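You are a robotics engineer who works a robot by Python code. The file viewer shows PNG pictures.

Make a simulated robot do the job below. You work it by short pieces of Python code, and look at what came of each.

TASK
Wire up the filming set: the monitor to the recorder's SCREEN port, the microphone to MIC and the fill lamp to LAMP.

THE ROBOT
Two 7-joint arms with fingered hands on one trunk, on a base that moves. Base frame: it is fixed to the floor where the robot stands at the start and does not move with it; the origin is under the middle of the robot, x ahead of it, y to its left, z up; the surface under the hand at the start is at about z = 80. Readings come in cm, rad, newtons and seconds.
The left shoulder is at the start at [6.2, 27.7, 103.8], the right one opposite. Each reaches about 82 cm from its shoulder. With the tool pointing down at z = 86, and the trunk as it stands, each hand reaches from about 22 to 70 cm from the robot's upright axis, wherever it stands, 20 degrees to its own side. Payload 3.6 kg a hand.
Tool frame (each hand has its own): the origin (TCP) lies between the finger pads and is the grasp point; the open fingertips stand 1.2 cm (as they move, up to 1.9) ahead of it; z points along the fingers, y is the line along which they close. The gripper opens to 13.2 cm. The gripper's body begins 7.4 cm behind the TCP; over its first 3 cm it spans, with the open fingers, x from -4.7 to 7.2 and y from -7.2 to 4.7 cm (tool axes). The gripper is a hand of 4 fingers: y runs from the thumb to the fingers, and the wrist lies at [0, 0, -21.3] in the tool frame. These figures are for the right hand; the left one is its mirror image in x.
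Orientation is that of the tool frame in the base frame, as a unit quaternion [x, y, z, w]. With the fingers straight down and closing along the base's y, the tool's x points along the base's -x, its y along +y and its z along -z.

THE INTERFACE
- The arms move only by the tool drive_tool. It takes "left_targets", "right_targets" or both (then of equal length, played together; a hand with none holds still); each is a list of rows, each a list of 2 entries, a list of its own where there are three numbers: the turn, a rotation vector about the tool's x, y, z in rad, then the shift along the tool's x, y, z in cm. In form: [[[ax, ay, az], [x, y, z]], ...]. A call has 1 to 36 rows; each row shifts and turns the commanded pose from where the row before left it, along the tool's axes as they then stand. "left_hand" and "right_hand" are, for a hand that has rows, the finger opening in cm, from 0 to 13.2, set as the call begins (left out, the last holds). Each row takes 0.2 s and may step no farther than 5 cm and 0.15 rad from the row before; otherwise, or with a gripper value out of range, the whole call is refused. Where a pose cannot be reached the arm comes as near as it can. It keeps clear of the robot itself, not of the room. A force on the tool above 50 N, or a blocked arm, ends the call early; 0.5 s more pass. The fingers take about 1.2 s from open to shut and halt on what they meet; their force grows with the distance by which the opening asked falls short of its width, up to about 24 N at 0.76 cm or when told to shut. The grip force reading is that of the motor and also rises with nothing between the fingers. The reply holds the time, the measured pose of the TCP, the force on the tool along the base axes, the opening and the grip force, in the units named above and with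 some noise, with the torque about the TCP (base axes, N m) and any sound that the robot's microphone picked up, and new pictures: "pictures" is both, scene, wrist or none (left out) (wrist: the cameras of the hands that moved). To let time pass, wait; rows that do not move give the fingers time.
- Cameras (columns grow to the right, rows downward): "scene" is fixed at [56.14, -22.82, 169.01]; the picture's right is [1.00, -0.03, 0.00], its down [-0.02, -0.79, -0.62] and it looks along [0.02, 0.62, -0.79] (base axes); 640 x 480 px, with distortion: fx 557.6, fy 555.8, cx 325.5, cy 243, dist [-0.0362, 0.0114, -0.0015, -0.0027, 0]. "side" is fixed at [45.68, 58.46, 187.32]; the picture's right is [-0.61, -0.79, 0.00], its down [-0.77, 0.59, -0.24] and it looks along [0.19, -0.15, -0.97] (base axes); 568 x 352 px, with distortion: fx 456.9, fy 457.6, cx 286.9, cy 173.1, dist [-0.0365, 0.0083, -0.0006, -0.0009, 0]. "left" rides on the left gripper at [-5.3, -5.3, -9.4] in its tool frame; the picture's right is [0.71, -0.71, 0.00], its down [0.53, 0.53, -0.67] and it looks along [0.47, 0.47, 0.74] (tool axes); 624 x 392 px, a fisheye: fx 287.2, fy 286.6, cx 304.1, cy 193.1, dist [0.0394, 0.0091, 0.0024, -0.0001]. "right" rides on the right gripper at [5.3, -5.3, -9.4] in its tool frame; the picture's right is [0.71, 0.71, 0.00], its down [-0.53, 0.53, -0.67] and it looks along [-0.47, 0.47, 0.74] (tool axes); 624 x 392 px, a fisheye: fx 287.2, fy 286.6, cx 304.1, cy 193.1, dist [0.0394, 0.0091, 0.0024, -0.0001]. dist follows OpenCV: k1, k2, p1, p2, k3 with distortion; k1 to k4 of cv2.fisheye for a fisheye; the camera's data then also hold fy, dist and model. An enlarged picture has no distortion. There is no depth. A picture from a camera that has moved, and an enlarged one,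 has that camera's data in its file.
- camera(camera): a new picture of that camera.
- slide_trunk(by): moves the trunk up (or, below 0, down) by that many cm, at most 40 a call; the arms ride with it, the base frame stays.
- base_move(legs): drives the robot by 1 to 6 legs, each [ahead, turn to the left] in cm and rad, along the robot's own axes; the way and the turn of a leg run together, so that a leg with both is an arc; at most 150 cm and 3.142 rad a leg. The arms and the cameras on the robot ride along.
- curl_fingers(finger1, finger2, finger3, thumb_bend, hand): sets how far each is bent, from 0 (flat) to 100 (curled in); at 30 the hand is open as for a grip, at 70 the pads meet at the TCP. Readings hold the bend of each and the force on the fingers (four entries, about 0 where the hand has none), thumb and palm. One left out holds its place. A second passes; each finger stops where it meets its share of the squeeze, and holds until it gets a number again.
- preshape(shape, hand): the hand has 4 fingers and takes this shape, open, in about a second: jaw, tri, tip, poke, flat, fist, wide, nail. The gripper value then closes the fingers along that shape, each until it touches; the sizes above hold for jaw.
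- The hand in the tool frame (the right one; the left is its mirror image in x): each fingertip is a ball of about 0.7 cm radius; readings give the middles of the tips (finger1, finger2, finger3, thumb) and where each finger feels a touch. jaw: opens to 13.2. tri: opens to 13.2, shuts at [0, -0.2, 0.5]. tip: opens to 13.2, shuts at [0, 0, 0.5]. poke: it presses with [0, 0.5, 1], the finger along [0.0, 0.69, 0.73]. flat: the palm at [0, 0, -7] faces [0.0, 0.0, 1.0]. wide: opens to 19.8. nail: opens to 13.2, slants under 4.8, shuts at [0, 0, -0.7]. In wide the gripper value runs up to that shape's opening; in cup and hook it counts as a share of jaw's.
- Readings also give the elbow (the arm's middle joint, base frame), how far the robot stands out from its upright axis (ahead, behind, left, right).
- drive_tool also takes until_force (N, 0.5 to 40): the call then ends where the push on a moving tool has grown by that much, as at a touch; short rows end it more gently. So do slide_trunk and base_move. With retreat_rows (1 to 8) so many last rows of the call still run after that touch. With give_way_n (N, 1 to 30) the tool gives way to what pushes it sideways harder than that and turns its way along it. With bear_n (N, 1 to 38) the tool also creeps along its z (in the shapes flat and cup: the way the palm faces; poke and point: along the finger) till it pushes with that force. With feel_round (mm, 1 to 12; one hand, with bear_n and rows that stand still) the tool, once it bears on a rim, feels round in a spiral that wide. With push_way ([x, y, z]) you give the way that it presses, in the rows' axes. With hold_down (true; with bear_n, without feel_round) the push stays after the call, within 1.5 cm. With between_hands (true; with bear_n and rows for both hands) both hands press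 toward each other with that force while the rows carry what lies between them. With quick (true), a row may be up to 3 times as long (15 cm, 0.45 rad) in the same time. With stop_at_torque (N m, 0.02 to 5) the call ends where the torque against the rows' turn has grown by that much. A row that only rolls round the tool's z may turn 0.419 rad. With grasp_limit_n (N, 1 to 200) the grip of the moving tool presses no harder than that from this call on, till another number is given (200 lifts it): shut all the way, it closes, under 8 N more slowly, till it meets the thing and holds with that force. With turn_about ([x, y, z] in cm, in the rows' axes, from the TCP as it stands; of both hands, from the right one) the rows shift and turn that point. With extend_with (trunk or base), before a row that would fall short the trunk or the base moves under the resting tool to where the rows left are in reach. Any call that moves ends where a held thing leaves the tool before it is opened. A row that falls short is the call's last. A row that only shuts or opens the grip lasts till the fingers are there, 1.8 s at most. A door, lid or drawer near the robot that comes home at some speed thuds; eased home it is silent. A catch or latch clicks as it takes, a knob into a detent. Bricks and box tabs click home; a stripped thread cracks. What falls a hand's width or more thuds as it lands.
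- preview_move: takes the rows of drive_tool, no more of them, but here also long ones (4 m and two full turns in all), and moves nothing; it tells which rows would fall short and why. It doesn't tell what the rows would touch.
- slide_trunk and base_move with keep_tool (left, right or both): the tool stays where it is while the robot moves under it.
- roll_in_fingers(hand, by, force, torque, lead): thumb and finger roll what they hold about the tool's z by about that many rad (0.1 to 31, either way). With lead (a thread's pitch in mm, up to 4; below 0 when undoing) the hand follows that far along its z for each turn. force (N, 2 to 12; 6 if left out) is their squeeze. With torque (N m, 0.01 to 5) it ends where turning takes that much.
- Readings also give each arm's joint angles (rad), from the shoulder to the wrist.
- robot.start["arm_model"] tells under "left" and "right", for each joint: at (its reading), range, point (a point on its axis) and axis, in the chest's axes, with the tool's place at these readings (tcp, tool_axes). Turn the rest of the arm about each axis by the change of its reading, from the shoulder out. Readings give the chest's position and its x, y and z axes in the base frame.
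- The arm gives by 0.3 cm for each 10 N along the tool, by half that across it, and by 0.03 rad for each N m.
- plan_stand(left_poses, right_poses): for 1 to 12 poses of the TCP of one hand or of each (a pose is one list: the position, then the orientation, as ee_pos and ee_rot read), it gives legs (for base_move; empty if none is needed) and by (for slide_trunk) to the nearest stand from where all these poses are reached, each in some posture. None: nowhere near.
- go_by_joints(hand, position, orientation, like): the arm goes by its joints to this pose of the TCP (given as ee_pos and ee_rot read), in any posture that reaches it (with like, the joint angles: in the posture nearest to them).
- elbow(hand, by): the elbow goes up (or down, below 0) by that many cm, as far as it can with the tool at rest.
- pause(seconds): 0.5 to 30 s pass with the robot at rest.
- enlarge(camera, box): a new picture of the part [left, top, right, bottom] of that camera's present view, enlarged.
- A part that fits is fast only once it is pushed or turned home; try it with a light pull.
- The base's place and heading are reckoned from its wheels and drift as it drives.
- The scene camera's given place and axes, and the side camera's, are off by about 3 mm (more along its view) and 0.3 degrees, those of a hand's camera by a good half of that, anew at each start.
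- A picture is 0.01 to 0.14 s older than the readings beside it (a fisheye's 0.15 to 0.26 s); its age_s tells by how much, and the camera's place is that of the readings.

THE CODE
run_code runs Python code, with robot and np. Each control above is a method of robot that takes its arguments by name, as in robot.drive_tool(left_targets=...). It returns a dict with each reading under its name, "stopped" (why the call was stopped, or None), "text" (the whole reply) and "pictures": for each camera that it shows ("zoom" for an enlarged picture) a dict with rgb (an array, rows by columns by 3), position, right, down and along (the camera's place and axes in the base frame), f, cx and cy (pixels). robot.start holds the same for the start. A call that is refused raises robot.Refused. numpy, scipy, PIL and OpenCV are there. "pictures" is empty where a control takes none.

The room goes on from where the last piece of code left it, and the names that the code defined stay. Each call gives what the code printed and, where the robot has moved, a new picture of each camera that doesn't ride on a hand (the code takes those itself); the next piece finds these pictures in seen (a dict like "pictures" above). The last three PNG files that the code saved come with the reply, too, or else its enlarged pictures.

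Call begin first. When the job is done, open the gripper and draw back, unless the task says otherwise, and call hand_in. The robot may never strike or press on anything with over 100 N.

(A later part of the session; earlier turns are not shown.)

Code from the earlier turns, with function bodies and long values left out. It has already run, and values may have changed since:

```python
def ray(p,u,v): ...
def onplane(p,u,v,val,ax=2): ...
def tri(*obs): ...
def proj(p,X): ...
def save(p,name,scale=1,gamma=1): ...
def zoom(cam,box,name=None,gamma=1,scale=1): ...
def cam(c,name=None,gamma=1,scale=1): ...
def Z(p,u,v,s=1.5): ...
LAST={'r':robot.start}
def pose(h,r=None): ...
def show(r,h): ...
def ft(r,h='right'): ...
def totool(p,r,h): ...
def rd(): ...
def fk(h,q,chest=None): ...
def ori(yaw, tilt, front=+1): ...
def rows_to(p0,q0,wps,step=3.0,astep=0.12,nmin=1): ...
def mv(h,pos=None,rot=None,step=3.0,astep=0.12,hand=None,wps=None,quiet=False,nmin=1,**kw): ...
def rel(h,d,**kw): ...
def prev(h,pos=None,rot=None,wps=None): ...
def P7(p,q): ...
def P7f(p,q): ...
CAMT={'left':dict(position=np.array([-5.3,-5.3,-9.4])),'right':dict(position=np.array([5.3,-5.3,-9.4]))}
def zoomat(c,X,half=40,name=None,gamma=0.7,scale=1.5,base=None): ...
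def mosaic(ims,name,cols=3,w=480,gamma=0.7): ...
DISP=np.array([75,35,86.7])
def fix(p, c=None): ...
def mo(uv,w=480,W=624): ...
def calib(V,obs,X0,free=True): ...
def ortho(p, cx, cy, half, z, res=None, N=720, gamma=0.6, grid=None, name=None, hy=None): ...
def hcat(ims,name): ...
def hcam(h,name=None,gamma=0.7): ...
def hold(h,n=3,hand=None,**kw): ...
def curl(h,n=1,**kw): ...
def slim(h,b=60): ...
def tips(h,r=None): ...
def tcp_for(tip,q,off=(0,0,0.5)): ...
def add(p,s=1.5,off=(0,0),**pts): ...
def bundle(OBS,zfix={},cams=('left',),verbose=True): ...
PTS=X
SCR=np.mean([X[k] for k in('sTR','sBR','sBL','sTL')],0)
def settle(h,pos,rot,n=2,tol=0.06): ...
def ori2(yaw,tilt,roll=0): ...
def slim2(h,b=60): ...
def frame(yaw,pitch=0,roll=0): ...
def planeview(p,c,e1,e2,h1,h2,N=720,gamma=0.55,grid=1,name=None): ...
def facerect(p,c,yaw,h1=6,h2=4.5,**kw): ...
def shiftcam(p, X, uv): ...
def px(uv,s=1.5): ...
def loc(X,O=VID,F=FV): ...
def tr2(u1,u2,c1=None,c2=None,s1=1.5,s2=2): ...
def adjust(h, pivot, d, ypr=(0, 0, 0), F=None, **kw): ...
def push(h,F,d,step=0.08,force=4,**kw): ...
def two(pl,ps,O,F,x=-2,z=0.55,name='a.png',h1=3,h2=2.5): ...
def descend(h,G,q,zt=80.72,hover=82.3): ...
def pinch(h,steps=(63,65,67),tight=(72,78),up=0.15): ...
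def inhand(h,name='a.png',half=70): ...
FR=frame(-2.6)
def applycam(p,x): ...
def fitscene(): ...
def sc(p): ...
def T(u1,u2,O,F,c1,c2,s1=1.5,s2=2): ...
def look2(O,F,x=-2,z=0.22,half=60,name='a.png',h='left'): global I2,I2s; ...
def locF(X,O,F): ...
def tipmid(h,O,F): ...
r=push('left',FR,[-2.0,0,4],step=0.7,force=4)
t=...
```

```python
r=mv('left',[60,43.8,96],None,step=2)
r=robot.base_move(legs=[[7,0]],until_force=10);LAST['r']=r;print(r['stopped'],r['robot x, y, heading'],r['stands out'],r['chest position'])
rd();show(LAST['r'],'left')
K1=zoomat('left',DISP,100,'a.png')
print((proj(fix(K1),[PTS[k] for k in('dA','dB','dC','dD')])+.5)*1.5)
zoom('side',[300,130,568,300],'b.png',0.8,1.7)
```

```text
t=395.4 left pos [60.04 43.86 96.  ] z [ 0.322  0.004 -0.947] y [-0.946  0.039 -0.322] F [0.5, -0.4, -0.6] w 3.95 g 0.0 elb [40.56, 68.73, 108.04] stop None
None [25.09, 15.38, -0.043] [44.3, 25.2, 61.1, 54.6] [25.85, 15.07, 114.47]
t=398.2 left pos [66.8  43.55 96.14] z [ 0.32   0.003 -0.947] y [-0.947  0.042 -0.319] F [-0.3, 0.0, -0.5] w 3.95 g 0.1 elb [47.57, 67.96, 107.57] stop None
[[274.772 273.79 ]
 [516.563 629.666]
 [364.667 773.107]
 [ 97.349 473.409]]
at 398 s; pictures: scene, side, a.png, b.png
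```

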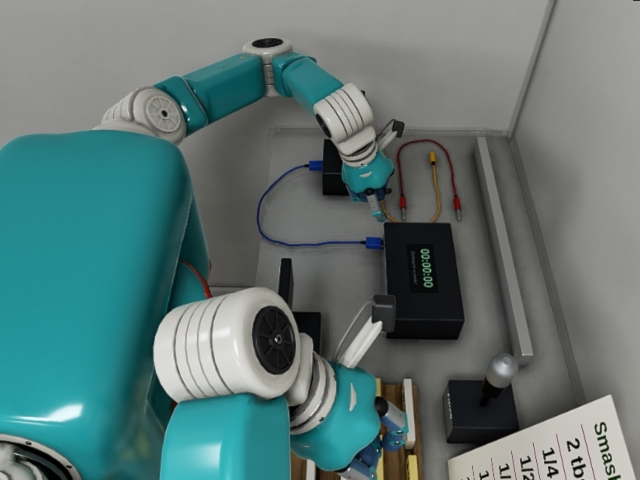

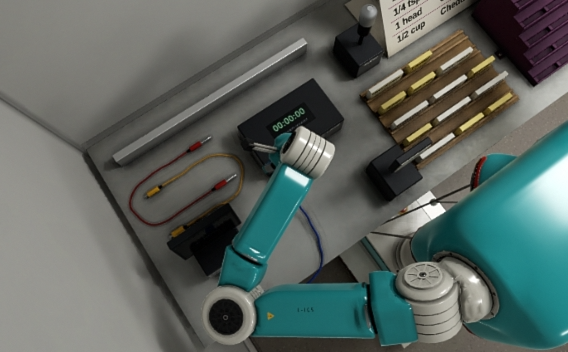

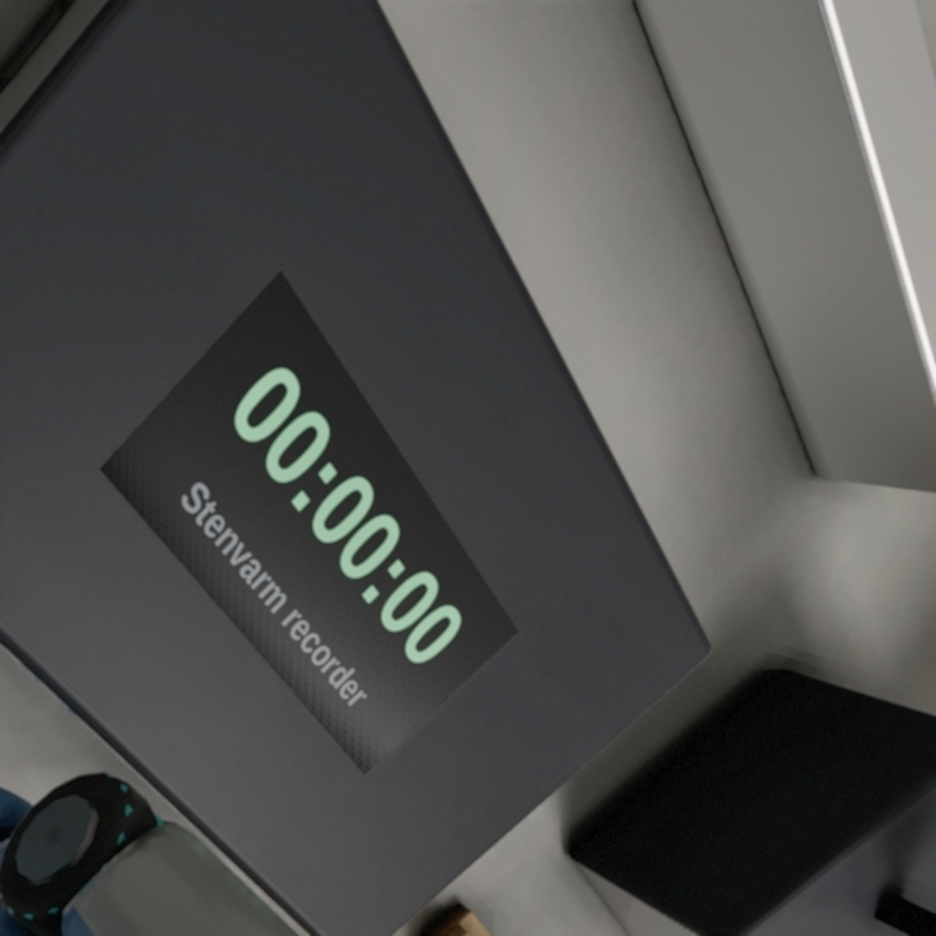

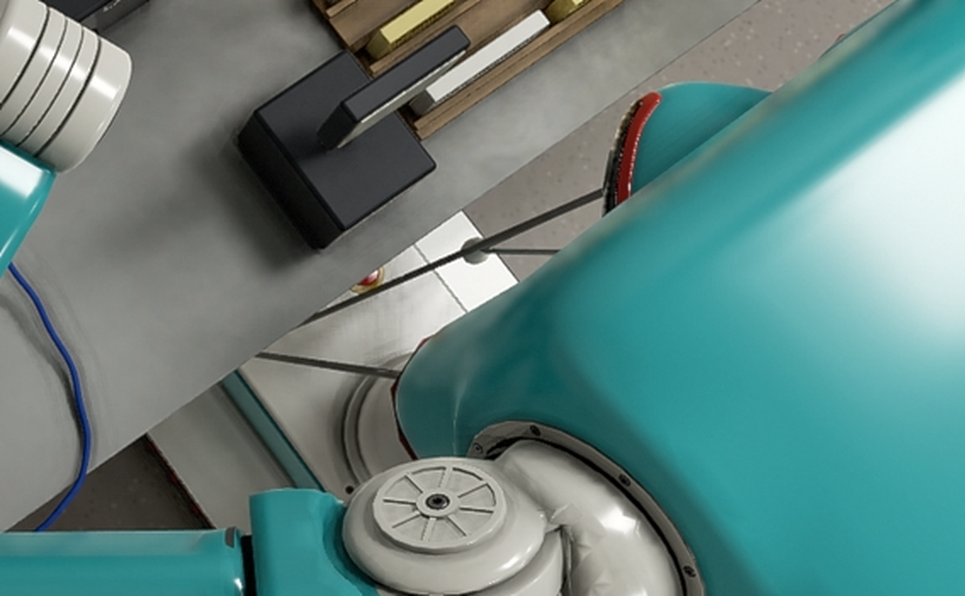

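```python
r=mv('left',[60,43.7,92],None,step=2)
qR=ori2(45,35)
wp=[([64,8,114],qR),([72,30,102],None),([78.3,39.5,91],None)]
prev('right',wps=wp+[([78.3,39.5,87.3],None)])
wp=[([64,8,114],qR),([72,30,102],None),([76.5,38.5,91],None)]
prev('right',wps=wp+[([76.5,38.5,87.3],None)])
```

```text
t=399.8 left pos [60.74 43.51 92.12] z [ 0.324 -0.001 -0.946] y [-0.945  0.039 -0.323] F [0.4, 0.6, -0.3] w 3.89 g 0.1 elb [42.83, 66.39, 98.23] stop None
right hand would fall short: row 16, 17 (row 16: the arm would meet the robot's body; short by 3.2 cm and 0.0 rad; no clear posture reaches the last pose from here; it does with the base 10.0 cm ahead and 0.0 to the left and the trunk moved by -30.0; with extend_with the robot looks for a place from which the rows are in reach)
right fingertips at the last pose, as now bent (base frame): [[78.9, 39.3, 86.9], [77.7, 39.0, 89.4], [78.0, 40.3, 86.8], [75.3, 36.6, 89.0]]
right hand would fall short: row 15, 16, 17 (row 15: the arm would meet the robot's body; short by 0.6 cm and 0.0 rad; no clear posture reaches the last pose from here; it does with the base 10.0 cm ahead and 0.0 to the left and the trunk moved by -30.0; it does with the tool turned by [0.367, -0.367, 0.0] rad about the base axes; with extend_with the robot looks for a place from which the rows are in reach)
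right fingertips at the last pose, as now bent (base frame): [[77.2, 38.3, 86.9], [75.9, 38.0, 89.4], [76.2, 39.3, 86.8], [73.5, 35.6, 89.0]]
at 400 s; pictures: scene, side
```

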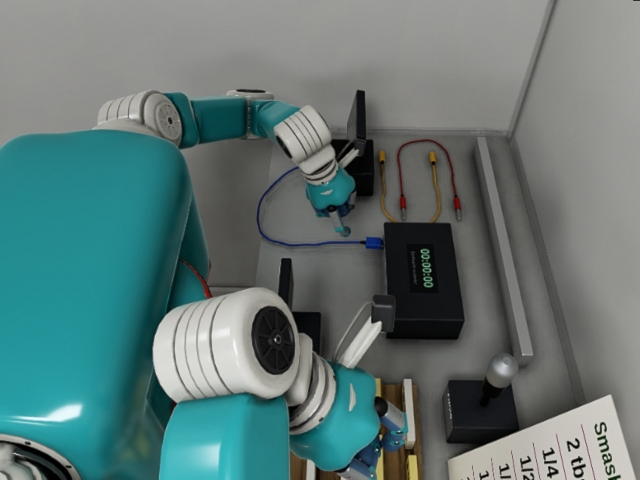

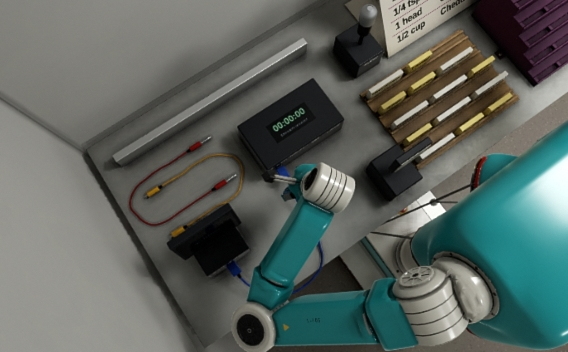

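```python
for P,yaw,t in [([70,38,87.2],70,35),([70,38,87.2],60,35),([70,36.5,87.2],70,30)]:
    qR=ori2(yaw,t);print(P,yaw,t)
    prev('right',wps=[([66,8,114],qR),([70,28,102],None),(np.array(P)+[0,0,4],None),(P,None)])
```

```text
[70, 38, 87.2] 70 35
right hand would fall short: row 15 (row 15: the arm would meet the robot's body; short by 2.8 cm and 0.0 rad; the last pose is in reach with the trunk moved by -5.0 cm; with extend_with the robot looks for a place from which the rows are in reach)
right fingertips at the last pose, as now bent (base frame): [[70.7, 38.1, 86.8], [69.6, 37.4, 89.3], [69.4, 38.6, 86.7], [68.5, 34.2, 88.9]]
[70, 38, 87.2] 60 35
right hand would fall short: row 14, 15 (row 14: the arm would meet the robot's body; short by 0.3 cm and 0.0 rad; the last pose is in reach with the trunk moved by -5.0 cm; with extend_with the robot looks for a place from which the rows are in reach)
right fingertips at the last pose, as now bent (base frame): [[70.7, 37.9, 86.8], [69.5, 37.4, 89.3], [69.5, 38.7, 86.7], [67.9, 34.4, 88.9]]
[70, 36.5, 87.2] 70 30
right hand would fall short: row 15 (row 15: the arm would meet the robot's body; short by 3.0 cm and 0.0 rad; the last pose is in reach with the trunk moved by -5.0 cm; with extend_with the robot looks for a place from which the rows are in reach)
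right fingertips at the last pose, as now bent (base frame): [[70.7, 36.5, 86.7], [69.7, 36.0, 89.4], [69.4, 37.1, 86.7], [68.6, 32.8, 89.3]]
at 400 s; pictures: scene, side
```

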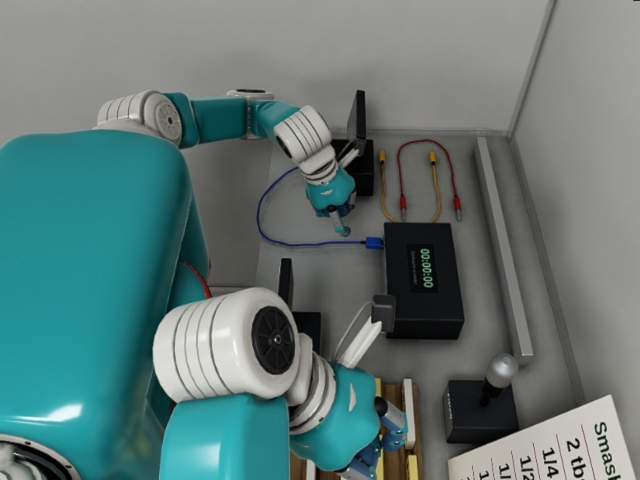

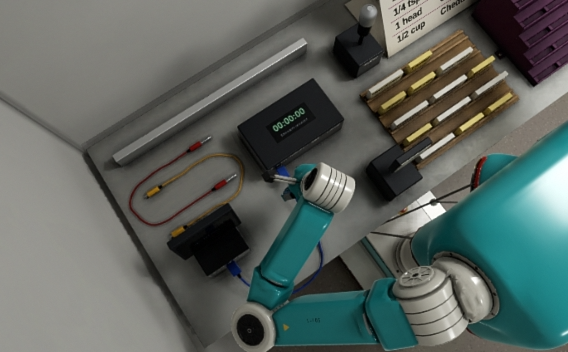

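```python
r=rel('left',[0,0,6],step=2)
r=robot.elbow(hand='left',by=14);show(r,'left')
r=robot.slide_trunk(by=-7,until_force=10);show(r,'left');show(r,'right');print(r['chest position'])
qR=ori2(60,35);P=np.array([70.2,37.5,87.2])
wp=[([66,8,114],qR),([70,28,102],None),(P+[0,0,4],None)]
prev('right',wps=wp+[(P-[0,0,0.7],None)])
```

```text
t=401.0 left pos [60.84 43.45 98.13] z [ 0.32   0.003 -0.948] y [-0.947  0.041 -0.319] F [0.9, 0.3, 0.1] w 3.91 g 0.1 elb [46.74, 67.2, 103.86] stop None
t=401.6 left pos [60.86 43.44 98.11] z [ 0.32   0.003 -0.948] y [-0.947  0.041 -0.319] F [0.1, 0.1, -0.1] w 3.91 g 0.1 elb [46.74, 67.2, 103.86] stop None
t=406.6 left pos [61.07 43.37 90.02] z [ 0.291  0.002 -0.957] y [-0.956  0.043 -0.291] F [-0.2, 0.5, -0.5] w 3.93 g 0.0 elb [46.93, 67.22, 96.35] stop None
t=406.6 right pos [ 61.05  -6.41 112.29] z [ 0.5   -0.001 -0.866] y [ 0.001 -1.     0.002] F [0.0, 0.0, -0.5] w 3.51 g 0.0 elb [51.12, -32.48, 119.02] stop None
[26.33, 14.99, 107.55]
every row is in reach
right fingertips at the last pose, as now bent (base frame): [[70.9, 37.5, 86.1], [69.7, 36.9, 88.6], [69.7, 38.2, 86.0], [68.0, 34.0, 88.2]]
at 407 s; pictures: scene, side
```

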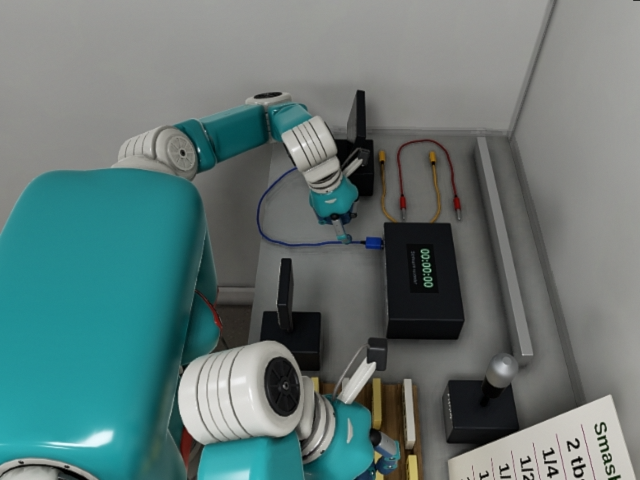

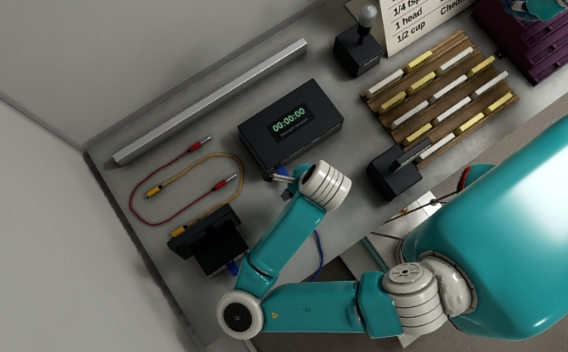

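```python
print(LAST['r']['left_joint angles'])
r=mv('left',[63,43.6,89],ori2(-2.6,15));print(r['left_joint angles'])
r=robot.elbow(hand='left',by=14);show(r,'left');print(r['left_joint angles']);print(r['text'][-300:])
```

```text
[0.613, 1.052, -0.255, 2.513, -1.89, 2.002, 1.178]
t=407.2 left pos [62.88 43.74 88.97] z [ 0.255 -0.005 -0.967] y [-0.966  0.039 -0.255] F [-0.2, 0.2, 0.9] w 3.92 g 0.1 elb [46.94, 67.79, 97.57] stop None
[0.632, 1.087, -0.314, 2.419, -1.89, 1.925, 1.122]
t=408.7 left pos [62.87 43.76 88.98] z [ 0.258 -0.005 -0.966] y [-0.965  0.038 -0.258] F [0.2, 0.1, 0.2] w 3.91 g 0.0 elb [46.01, 70.67, 111.4] stop None
[1.108, 1.491, -0.963, 2.447, -1.747, 1.426, 1.251]
 -0.079]
right_elbow: [51.22, -32.74, 118.74]
trunk travel left (down, up): [-35.2, 32.4]
robot x, y, heading: [25.06, 15.38, -0.043]
stands out: [41.1, 25.0, 62.5, 53.8]
chest position: [26.34, 15.0, 107.47]
chest axes: [[0.997, -0.0448, -0.0626], [0.0448, 0.999, -0.0001], [0.0625, -0.0027, 0.998]]
at 409 s; pictures: scene, side
```

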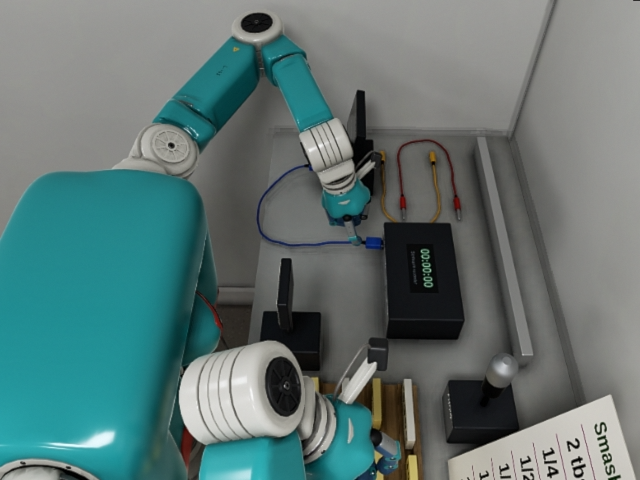

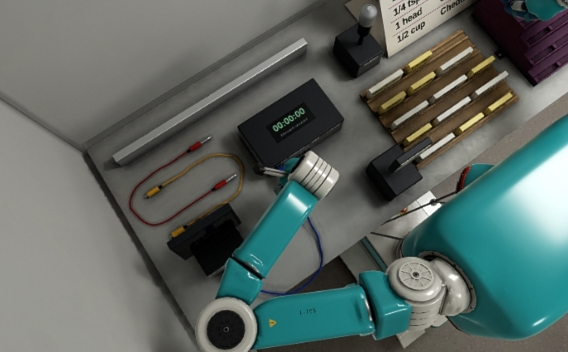

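```python
BOX={'lamp head':([49.9,19.4,93],[52,27.8,101.5]),'mic':([78,7.8,86],[82,11.8,102]),'screen':([62,58,89.5],[66.7,72.6,99]),'sign':([75,-30,80],[95,3,110]),'wall':([-50,81,0],[110,90,200]),'purple':([45,-50,80],[72,-21,108])}
def clear(h,r=None):
    r=r or LAST['r'];tcp,T,P,A=fk(h,r[h+'_joint angles'])
    seg=[('upper',P[1],P[3],4.5),('elbow',P[3],P[3],6.5),('fore',P[3],P[5],4.2),('wrist',P[5],P[5],5.8),('hand',P[5],tcp-8*T[:,2],4.7)]
    cp=tcp+T@CAMT[h]['position'];seg.append(('cam',cp,cp,2.2));out=[]
    for n,a_,b_,rad in seg:
        pts=a_+np.linspace(0,1,12)[:,None]*(b_-a_)
        for k,(lo,hi) in BOX.items():
            d=np.linalg.norm(np.maximum(np.maximum(np.array(lo)-pts,pts-np.array(hi)),0),axis=1).min()-rad
            if d<6: out.append(f'{n}-{k}:{d:.1f}')
    print('   clear',out)
for w in [([66,8,114],qR),([68,18,109],None),([70,28,102],None),([70.2,34,95],None),(P+[0,0,2.5],None)]:
    r=mv('right',*w,step=2,until_force=8);clear('right')
    if r['stopped']: break
rd();zoomat('side',[68,38,90],70,'a.png');hcam('right','b.png');show(LAST['r'],'left')
```

```text
t=415.4 right pos [ 65.78   8.16 113.81] z [ 0.282  0.494 -0.823] y [-0.412 -0.712 -0.569] F [0.3, -0.2, -0.6] w 3.49 g 0.1 elb [55.46, -27.5, 117.72] stop None
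   clear ['upper-purple:1.6', 'elbow-purple:3.1', 'fore-purple:5.4']
t=420.3 right pos [ 68.11  17.92 109.15] z [ 0.284  0.495 -0.821] y [-0.409 -0.712 -0.571] F [-1.2, 0.7, -1.0] w 3.49 g 0.1 elb [58.57, -19.71, 116.15] stop None
   clear ['upper-purple:2.6', 'elbow-purple:2.1', 'fore-purple:4.4']
t=425.8 right pos [ 69.91  27.96 101.85] z [ 0.284  0.495 -0.821] y [-0.409 -0.712 -0.571] F [0.2, 0.1, 0.1] w 3.49 g 0.2 elb [60.34, -10.28, 113.24] stop None
   clear ['upper-purple:5.6', 'elbow-purple:5.3']
t=429.9 right pos [70.15 34.1  95.09] z [ 0.282  0.496 -0.821] y [-0.41  -0.712 -0.57 ] F [-0.1, -0.4, -0.6] w 3.5 g 0.1 elb [59.64, -4.97, 109.78] stop None
   clear []
t=433.2 right pos [70.4  37.61 89.78] z [ 0.282  0.496 -0.821] y [-0.41  -0.712 -0.57 ] F [-0.1, -0.1, -0.4] w 3.5 g 0.0 elb [58.22, -1.23, 107.11] stop None
   clear []
t=433.7 left pos [62.9  43.74 88.95] z [ 0.258 -0.005 -0.966] y [-0.965  0.038 -0.258] F [-0.7, -0.3, 0.0] w 3.92 g 0.1 elb [46.01, 70.67, 111.4] stop None
at 434 s; pictures: scene, side, a.png, b.png
```

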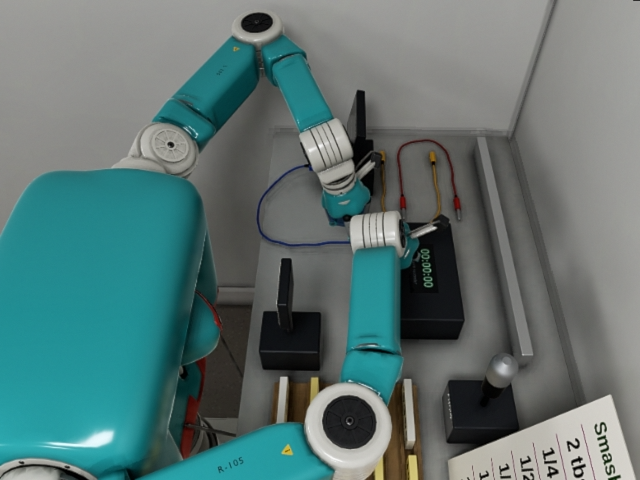

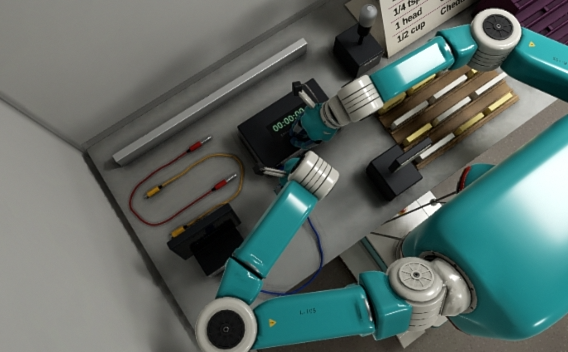

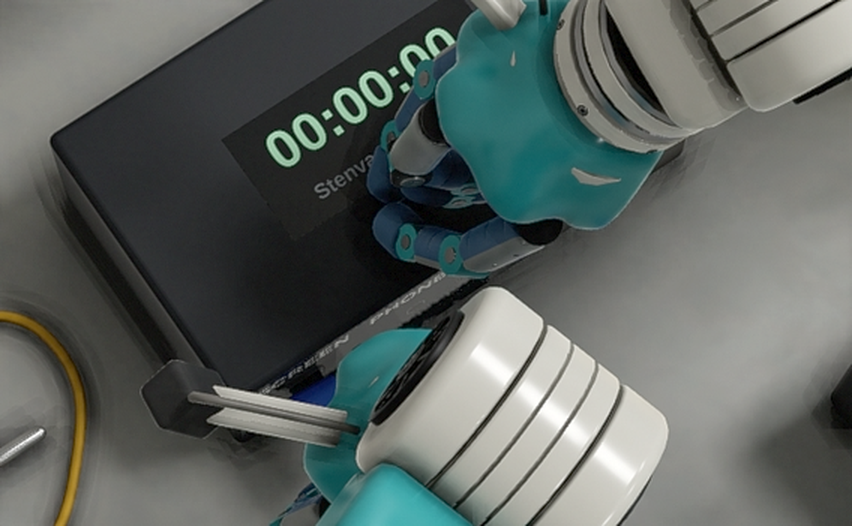

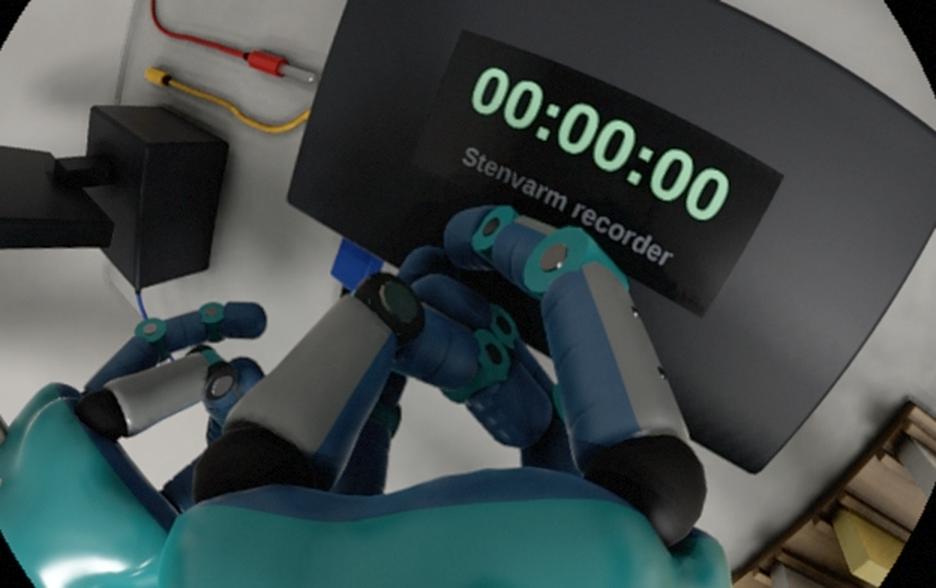

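```python
SCR=SCR+[0.1,0,0];FR=frame(-2.9)
q=ori2(-2.9,18)
r=mv('left',tcp_for(SCR+FR.apply([-4.5,0,2]),q),q,step=0.8,until_force=4)
settle('left',tcp_for(SCR+FR.apply([-4.5,0,1.5]),q),q)
t=tipmid('left',SCR,FR);print(t)
r=push('left',FR,[-4.45-t[0],0-t[1],-0.75-t[2]],step=0.25,force=4)
I2=zoomat('left',SCR+FR.apply([-2,0,0]),70)
r=curl('left',1,finger1=68,finger3=68);r=curl('left',1,finger1=71,finger3=71);r=curl('left',1,finger1=73,finger3=73);ft(r,'left');rd()
print(tipmid('left',SCR,FR))
I3=zoomat('left',SCR+FR.apply([-2,0,0]),70)
two(I2,I3,SCR,FR,x=-2.5,z=0,name='a.png')
r=mv('right',P+[0,0,-0.5],None,step=0.25,until_force=4)
print(tips('right'))
qr=pose('right')[1]
r=hold('right',8,bear_n=14,push_way=list(map(float,qr.inv().apply([0,0,-1]))),hold_down=True);show(r,'right');ft(r,'right')
r=rd();show(r,'right');print(tipmid('left',SCR,FR))
hcam('right','b.png')
```

```text
t=435.3 left pos [63.69 43.83 86.35] z [ 0.308 -0.018 -0.951] y [-0.95   0.049 -0.309] F [0.0, -0.3, -0.3] w 3.92 g 0.0 elb [45.74, 70.53, 109.91] stop None
t=437.7 left pos [63.75 43.82 85.75] z [ 0.306 -0.018 -0.952] y [-0.951  0.05  -0.306] F [-0.3, 0.1, 0.0] w 3.94 g 0.0 elb [45.64, 70.64, 109.86] stop None
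[-4.426 -0.08   1.546]
moved [ 0.029  0.012 -2.36 ] Fstop [-0.435  0.679 -0.2  ] F [-0.447  0.318  0.24 ] fing [0.2, 0.1, 0.1, 0.0, 0.1, 0.1]  []
fingers [[-0.45, -0.04, 0.43], [-0.03, -0.63, -2.33], [0.52, 0.04, 0.28], [0.07, 2.39, -3.79]] [71.0, 87.0, 71.0, 100.0] 3.33 [0.0, 0.0, 0.0, 0.0, 0.0, 0.1] 0.0
[-4.379 -0.123 -0.69 ]
t=447.3 right pos [70.15 37.46 88.35] z [ 0.286  0.496 -0.82 ] y [-0.408 -0.711 -0.573] F [0.9, -0.2, 2.5] w 3.52 g 1.2 elb [58.07, -1.68, 106.07] stop stopped in row 9 (right hand): the force on the tool changed by as much as was asked; the commanded pose now lies on the row's line, as far along as the tool got
[[70.927 37.385 87.942]
 [69.772 36.727 90.507]
 [69.743 38.035 87.909]
 [68.178 33.933 90.065]]
t=449.4 right pos [70.22 37.44 88.22] z [ 0.286  0.504 -0.815] y [-0.406 -0.707 -0.579] F [-0.6, -1.4, 14.0] w 3.59 g 6.9 elb [58.07, -1.65, 106.53] stop None
fingers [[0.69, 0.06, 0.58], [0.04, -0.56, -2.24], [-0.65, 0.04, 0.61], [0.06, 2.43, -3.85]] [69.0, 87.0, 70.0, 100.0] 3.59 [7.7, 0.0, 5.8, 0.0, 0.1, 0.1] 6.9
t=449.9 right pos [70.22 37.44 88.22] z [ 0.286  0.504 -0.815] y [-0.406 -0.707 -0.579] F [-1.4, -1.2, 13.0] w 3.59 g 7.0 elb [58.07, -1.65, 106.53] stop None
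[-4.457 -0.137 -0.67 ]
at 450 s; pictures: scene, side, a.png, b.png
```

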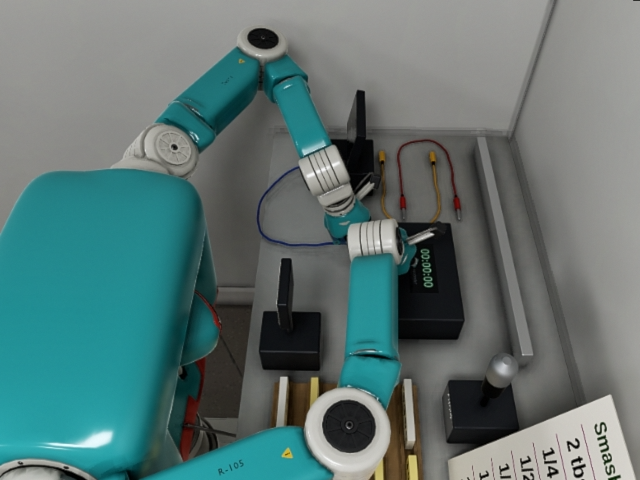

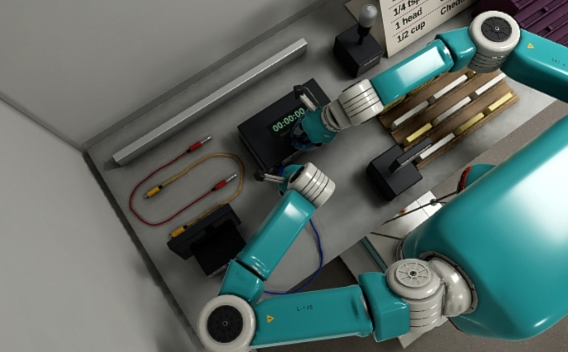

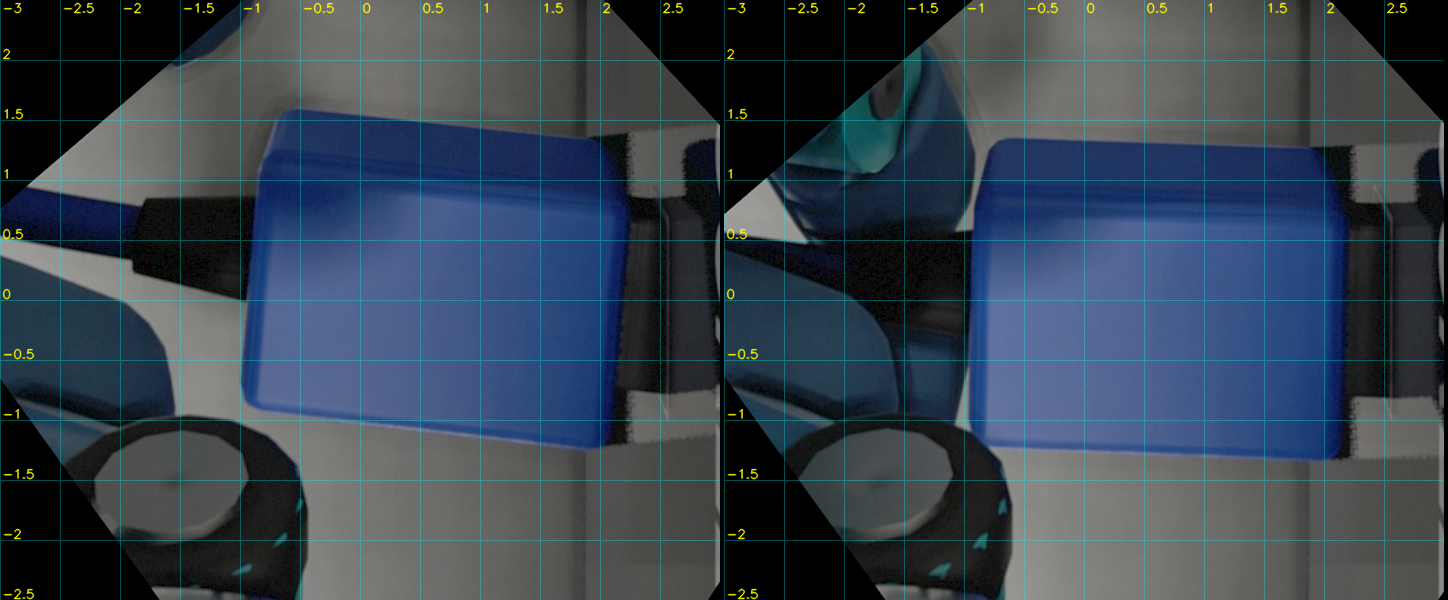

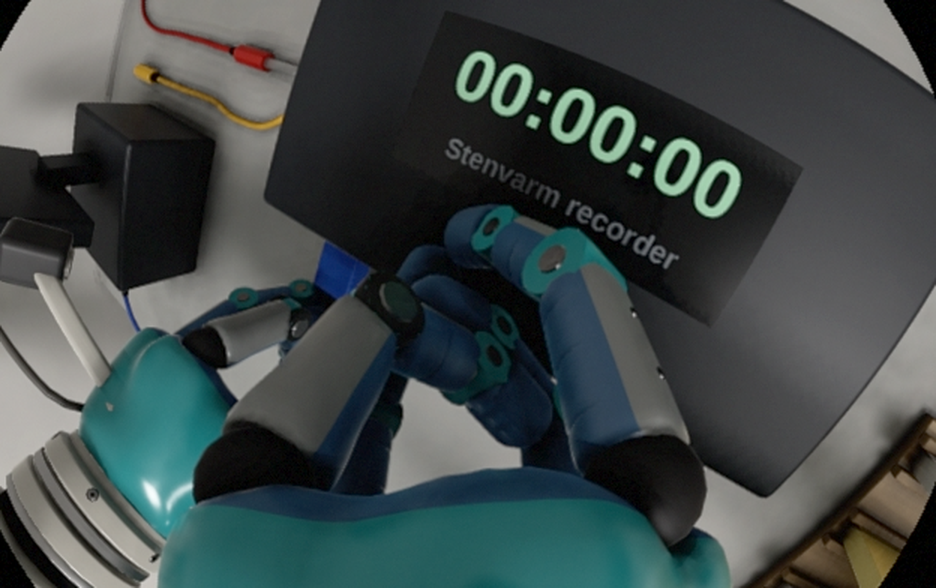

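```python
r=push('left',FR,[0.25,0,0.15],step=0.1,force=5);print(tipmid('left',SCR,FR))
for i in range(4):
    r=push('left',FR,[0.9 if i==0 else 0.35,0,0.12 if i==0 else 0.04],step=0.08,force=18);print(tipmid('left',SCR,FR),LAST['r']['right_mean force'])
    if 'heard' in r['text'] or 'heard' in LAST['r']['text'] or r['stopped'] or FR.inv().apply(LAST['r']['left_mean force'])[0]<-19: break
I3=zoomat('left',SCR+FR.apply([-2,0,0]),70)
two(I2,I3,SCR,FR,x=-2.5,z=0,name='a.png')
```

```text
moved [ 0.151 -0.022 -0.02 ] Fstop [-0.604  0.07  -0.4  ] F [-0.472  0.216 -0.42 ] fing [0.0, 0.0, 0.0, 0.0, 0.0, 0.0]  []
[-4.306 -0.159 -0.69 ]
moved [0.496 0.085 0.17 ] Fstop [-8.12   0.189 -0.2  ] F [-8.601  0.385 -0.81 ] fing [5.3, 0.0, 3.6, 0.0, 0.0, 0.0]  []
[-3.817 -0.008 -0.538] [-0.77, -1.6, 14.6]
t=457.1 left pos [64.5  43.9  83.35] z [ 0.299 -0.016 -0.954] y [-0.953  0.05  -0.299] F [-2.1, 0.1, -1.8] w 3.17 g 0.0 elb [46.45, 70.25, 107.99] stop stopped in row 5 (left hand): the held thing left the tool; the commanded pose is now the measured one
moved [ 0.129  0.027 -0.19 ] Fstop [-2.102 -0.006 -1.8  ] F [-2.798  0.079 -1.11 ] fing [0.1, 0.0, 0.0, 0.1, 0.0, 0.0] stopped in row 5 (left hand): the held thing left the tool;  []
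[-3.677 -0.152 -0.719] [-1.62, -2.29, 14.66]
at 458 s; pictures: scene, side, a.png
```

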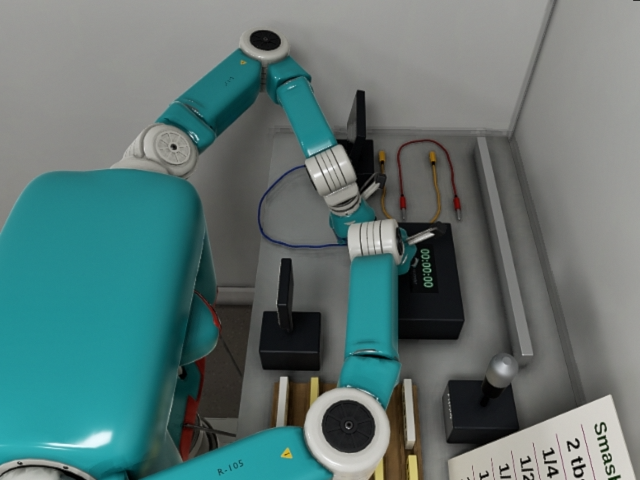

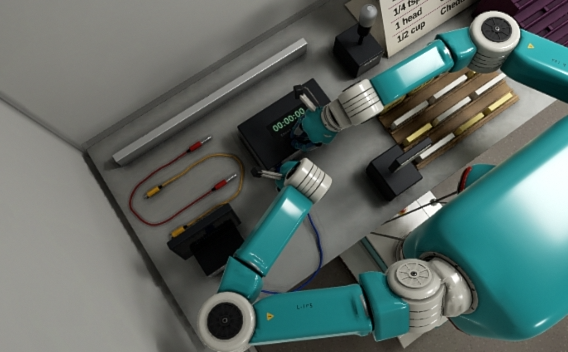

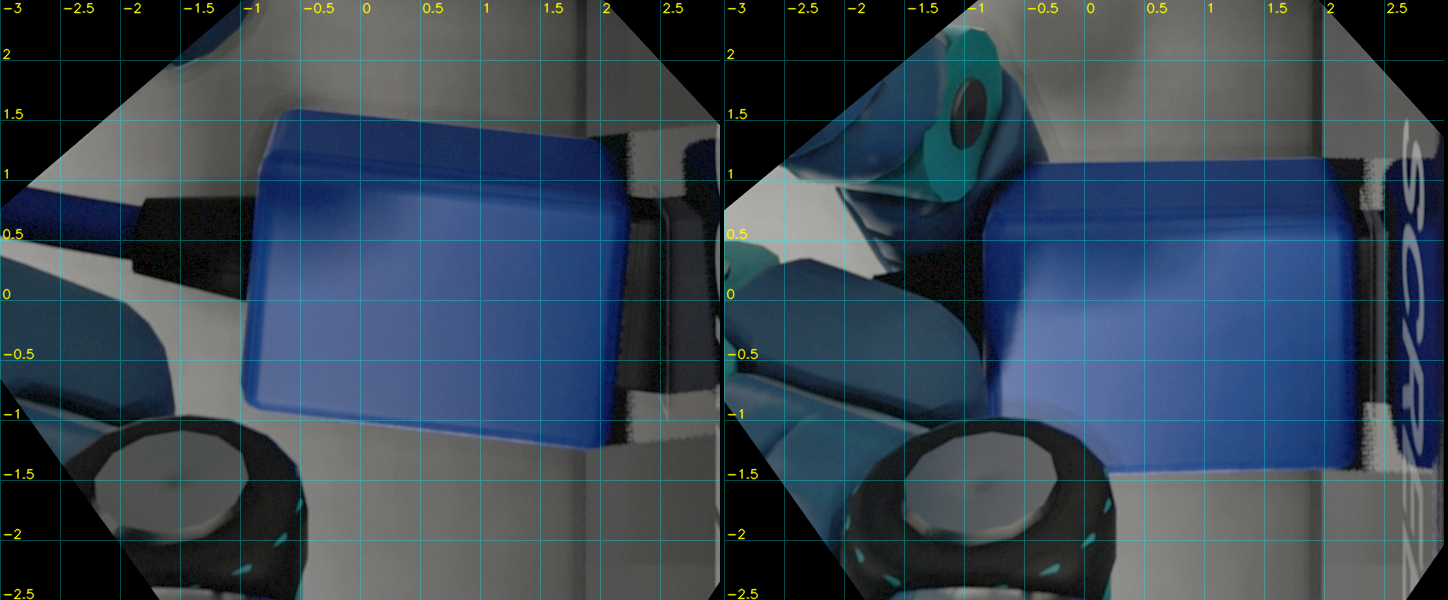

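```python
def heard(*rs): return [l for r in rs for l in r['text'].split('\n') if l.startswith('heard')]
r=push('left',FR,[1.1,0,0.2],step=0.1,force=16);print(tipmid('left',SCR,FR),LAST['r']['right_mean force'],heard(r,LAST['r']))
I3=zoomat('left',SCR+FR.apply([-2,0,0]),70)
two(I2,I3,SCR,FR,x=-2.5,z=0,name='a.png')
```

```text
moved [ 0.497 -0.125 -0.06 ] Fstop [-16.734   0.254   0.1  ] F [-17.123   0.024  -0.59 ] fing [11.9, 0.0, 12.3, 0.0, 0.0, 0.0]  ['heard: snap']
[-3.21  -0.087 -0.673] [3.21, 1.15, 12.79] ['heard: snap']
at 461 s; pictures: scene, side, a.png
```

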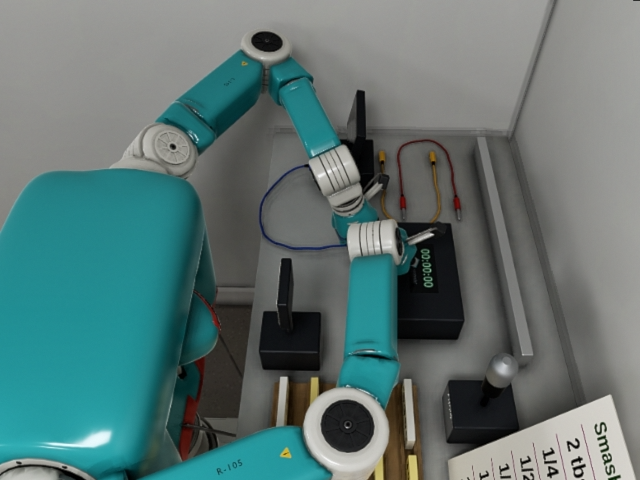

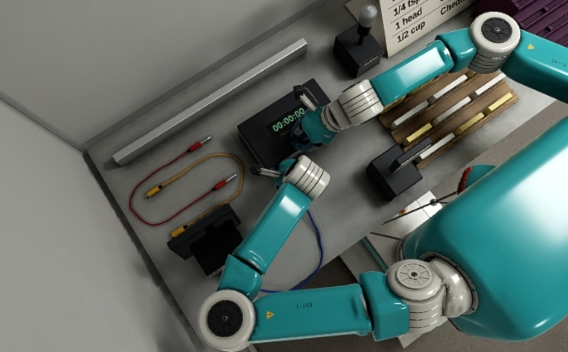

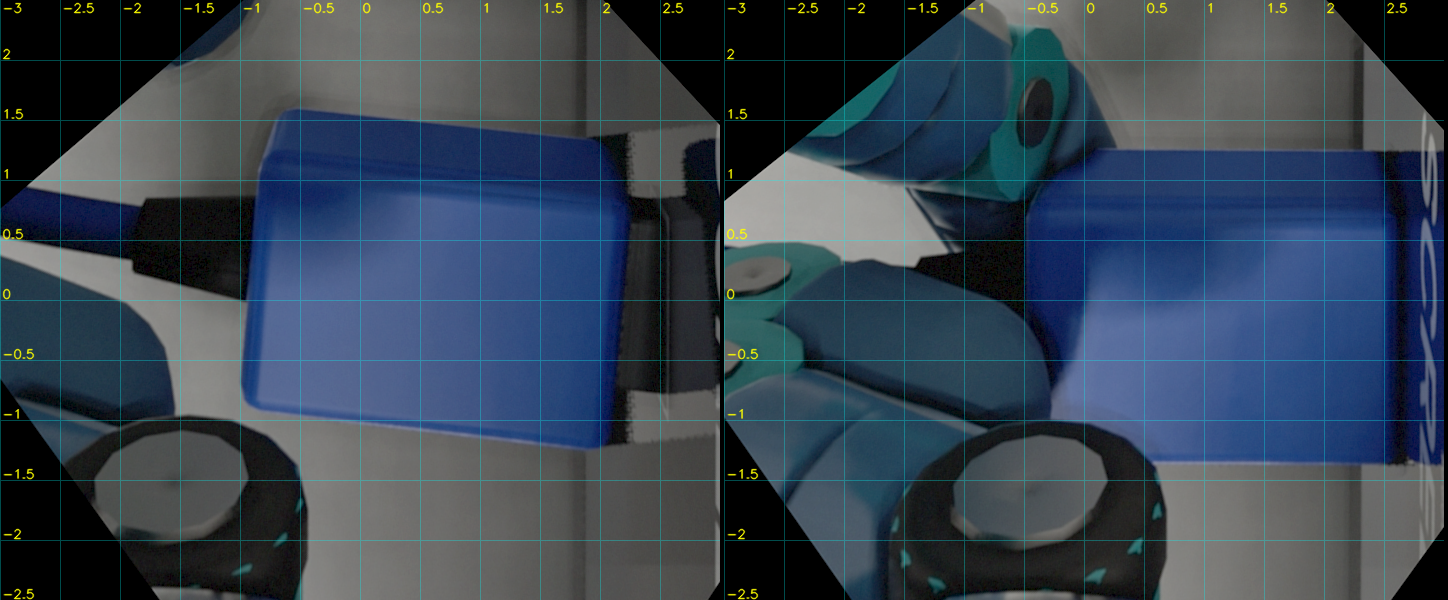

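```python
def backoff(h,F,up=5):
    for i in range(3):
        r=push(h,F,[-0.8,0,-0.05],step=0.2,force=40)
        if abs(F.inv().apply(LAST['r'][h+'_mean force'])[0])<1.5: break
    r=curl(h,1,finger1=60,finger3=60)
    r=push(h,F,[-1.0,0,up],step=0.8,force=4)
backoff('left',FR)
r=rel('right',[0,0,2],step=0.5);r=rel('right',[0,-1,3],step=1)
r=mv('right',wps=[([70,28,102],None),([67,14,108],None)],step=2);clear('right')
zoomat('scene',SCR+[-1,-1,0],53,'a.png',0.6,1.5)
hcam('right','b.png')
zoomat('side',[62,62,90],70,'c.png')
```

```text
t=462.8 left pos [64.81 43.7  83.35] z [ 0.295 -0.015 -0.955] y [-0.954  0.049 -0.295] F [-1.8, 1.4, -1.1] w 3.18 g 0.1 elb [46.5, 70.34, 108.02] stop stopped in row 5 (left hand): the held thing left the tool; the commanded pose is now the measured one
moved [-0.168 -0.049  0.06 ] Fstop [-1.869  1.307 -1.1  ] F [-2.118  0.894 -0.73 ] fing [0.1, 0.0, 0.1, 0.0, 0.0, 0.0] stopped in row 5 (left hand): the held thing left the tool;  []
moved [-0.896  0.095 -0.14 ] Fstop [ 0.325 -0.484  0.1  ] F [-0.181 -0.189 -0.09 ] fing [0.0, 0.0, 0.0, 0.0, 0.0, 0.0]  []
moved [-0.979 -0.05   5.1  ] Fstop [-0.04   0.799  0.5  ] F [-0.143  0.263  0.01 ] fing [0.0, 0.0, 0.1, 0.0, 0.1, 0.1]  []
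t=470.8 right pos [70.2  37.43 88.74] z [ 0.288  0.496 -0.819] y [-0.406 -0.712 -0.573] F [-0.5, 0.8, 0.1] w 3.51 g 0.1 elb [58.3, -1.26, 106.61] stop stopped in row 4 (right hand): the held thing left the tool; the commanded pose is now the measured one
t=472.1 right pos [70.15 36.58 91.66] z [ 0.288  0.497 -0.818] y [-0.405 -0.711 -0.575] F [-0.3, 0.7, -0.8] w 3.49 g 0.1 elb [58.87, -2.48, 108.32] stop None
t=475.7 right pos [ 67.19  14.08 107.87] z [ 0.286  0.498 -0.819] y [-0.406 -0.711 -0.574] F [0.6, -0.1, -0.7] w 3.51 g 0.2 elb [57.85, -23.71, 115.53] stop None
   clear ['upper-purple:0.8', 'elbow-purple:0.9', 'fore-purple:3.2']
at 476 s; pictures: scene, side, a.png, b.png, c.png
```

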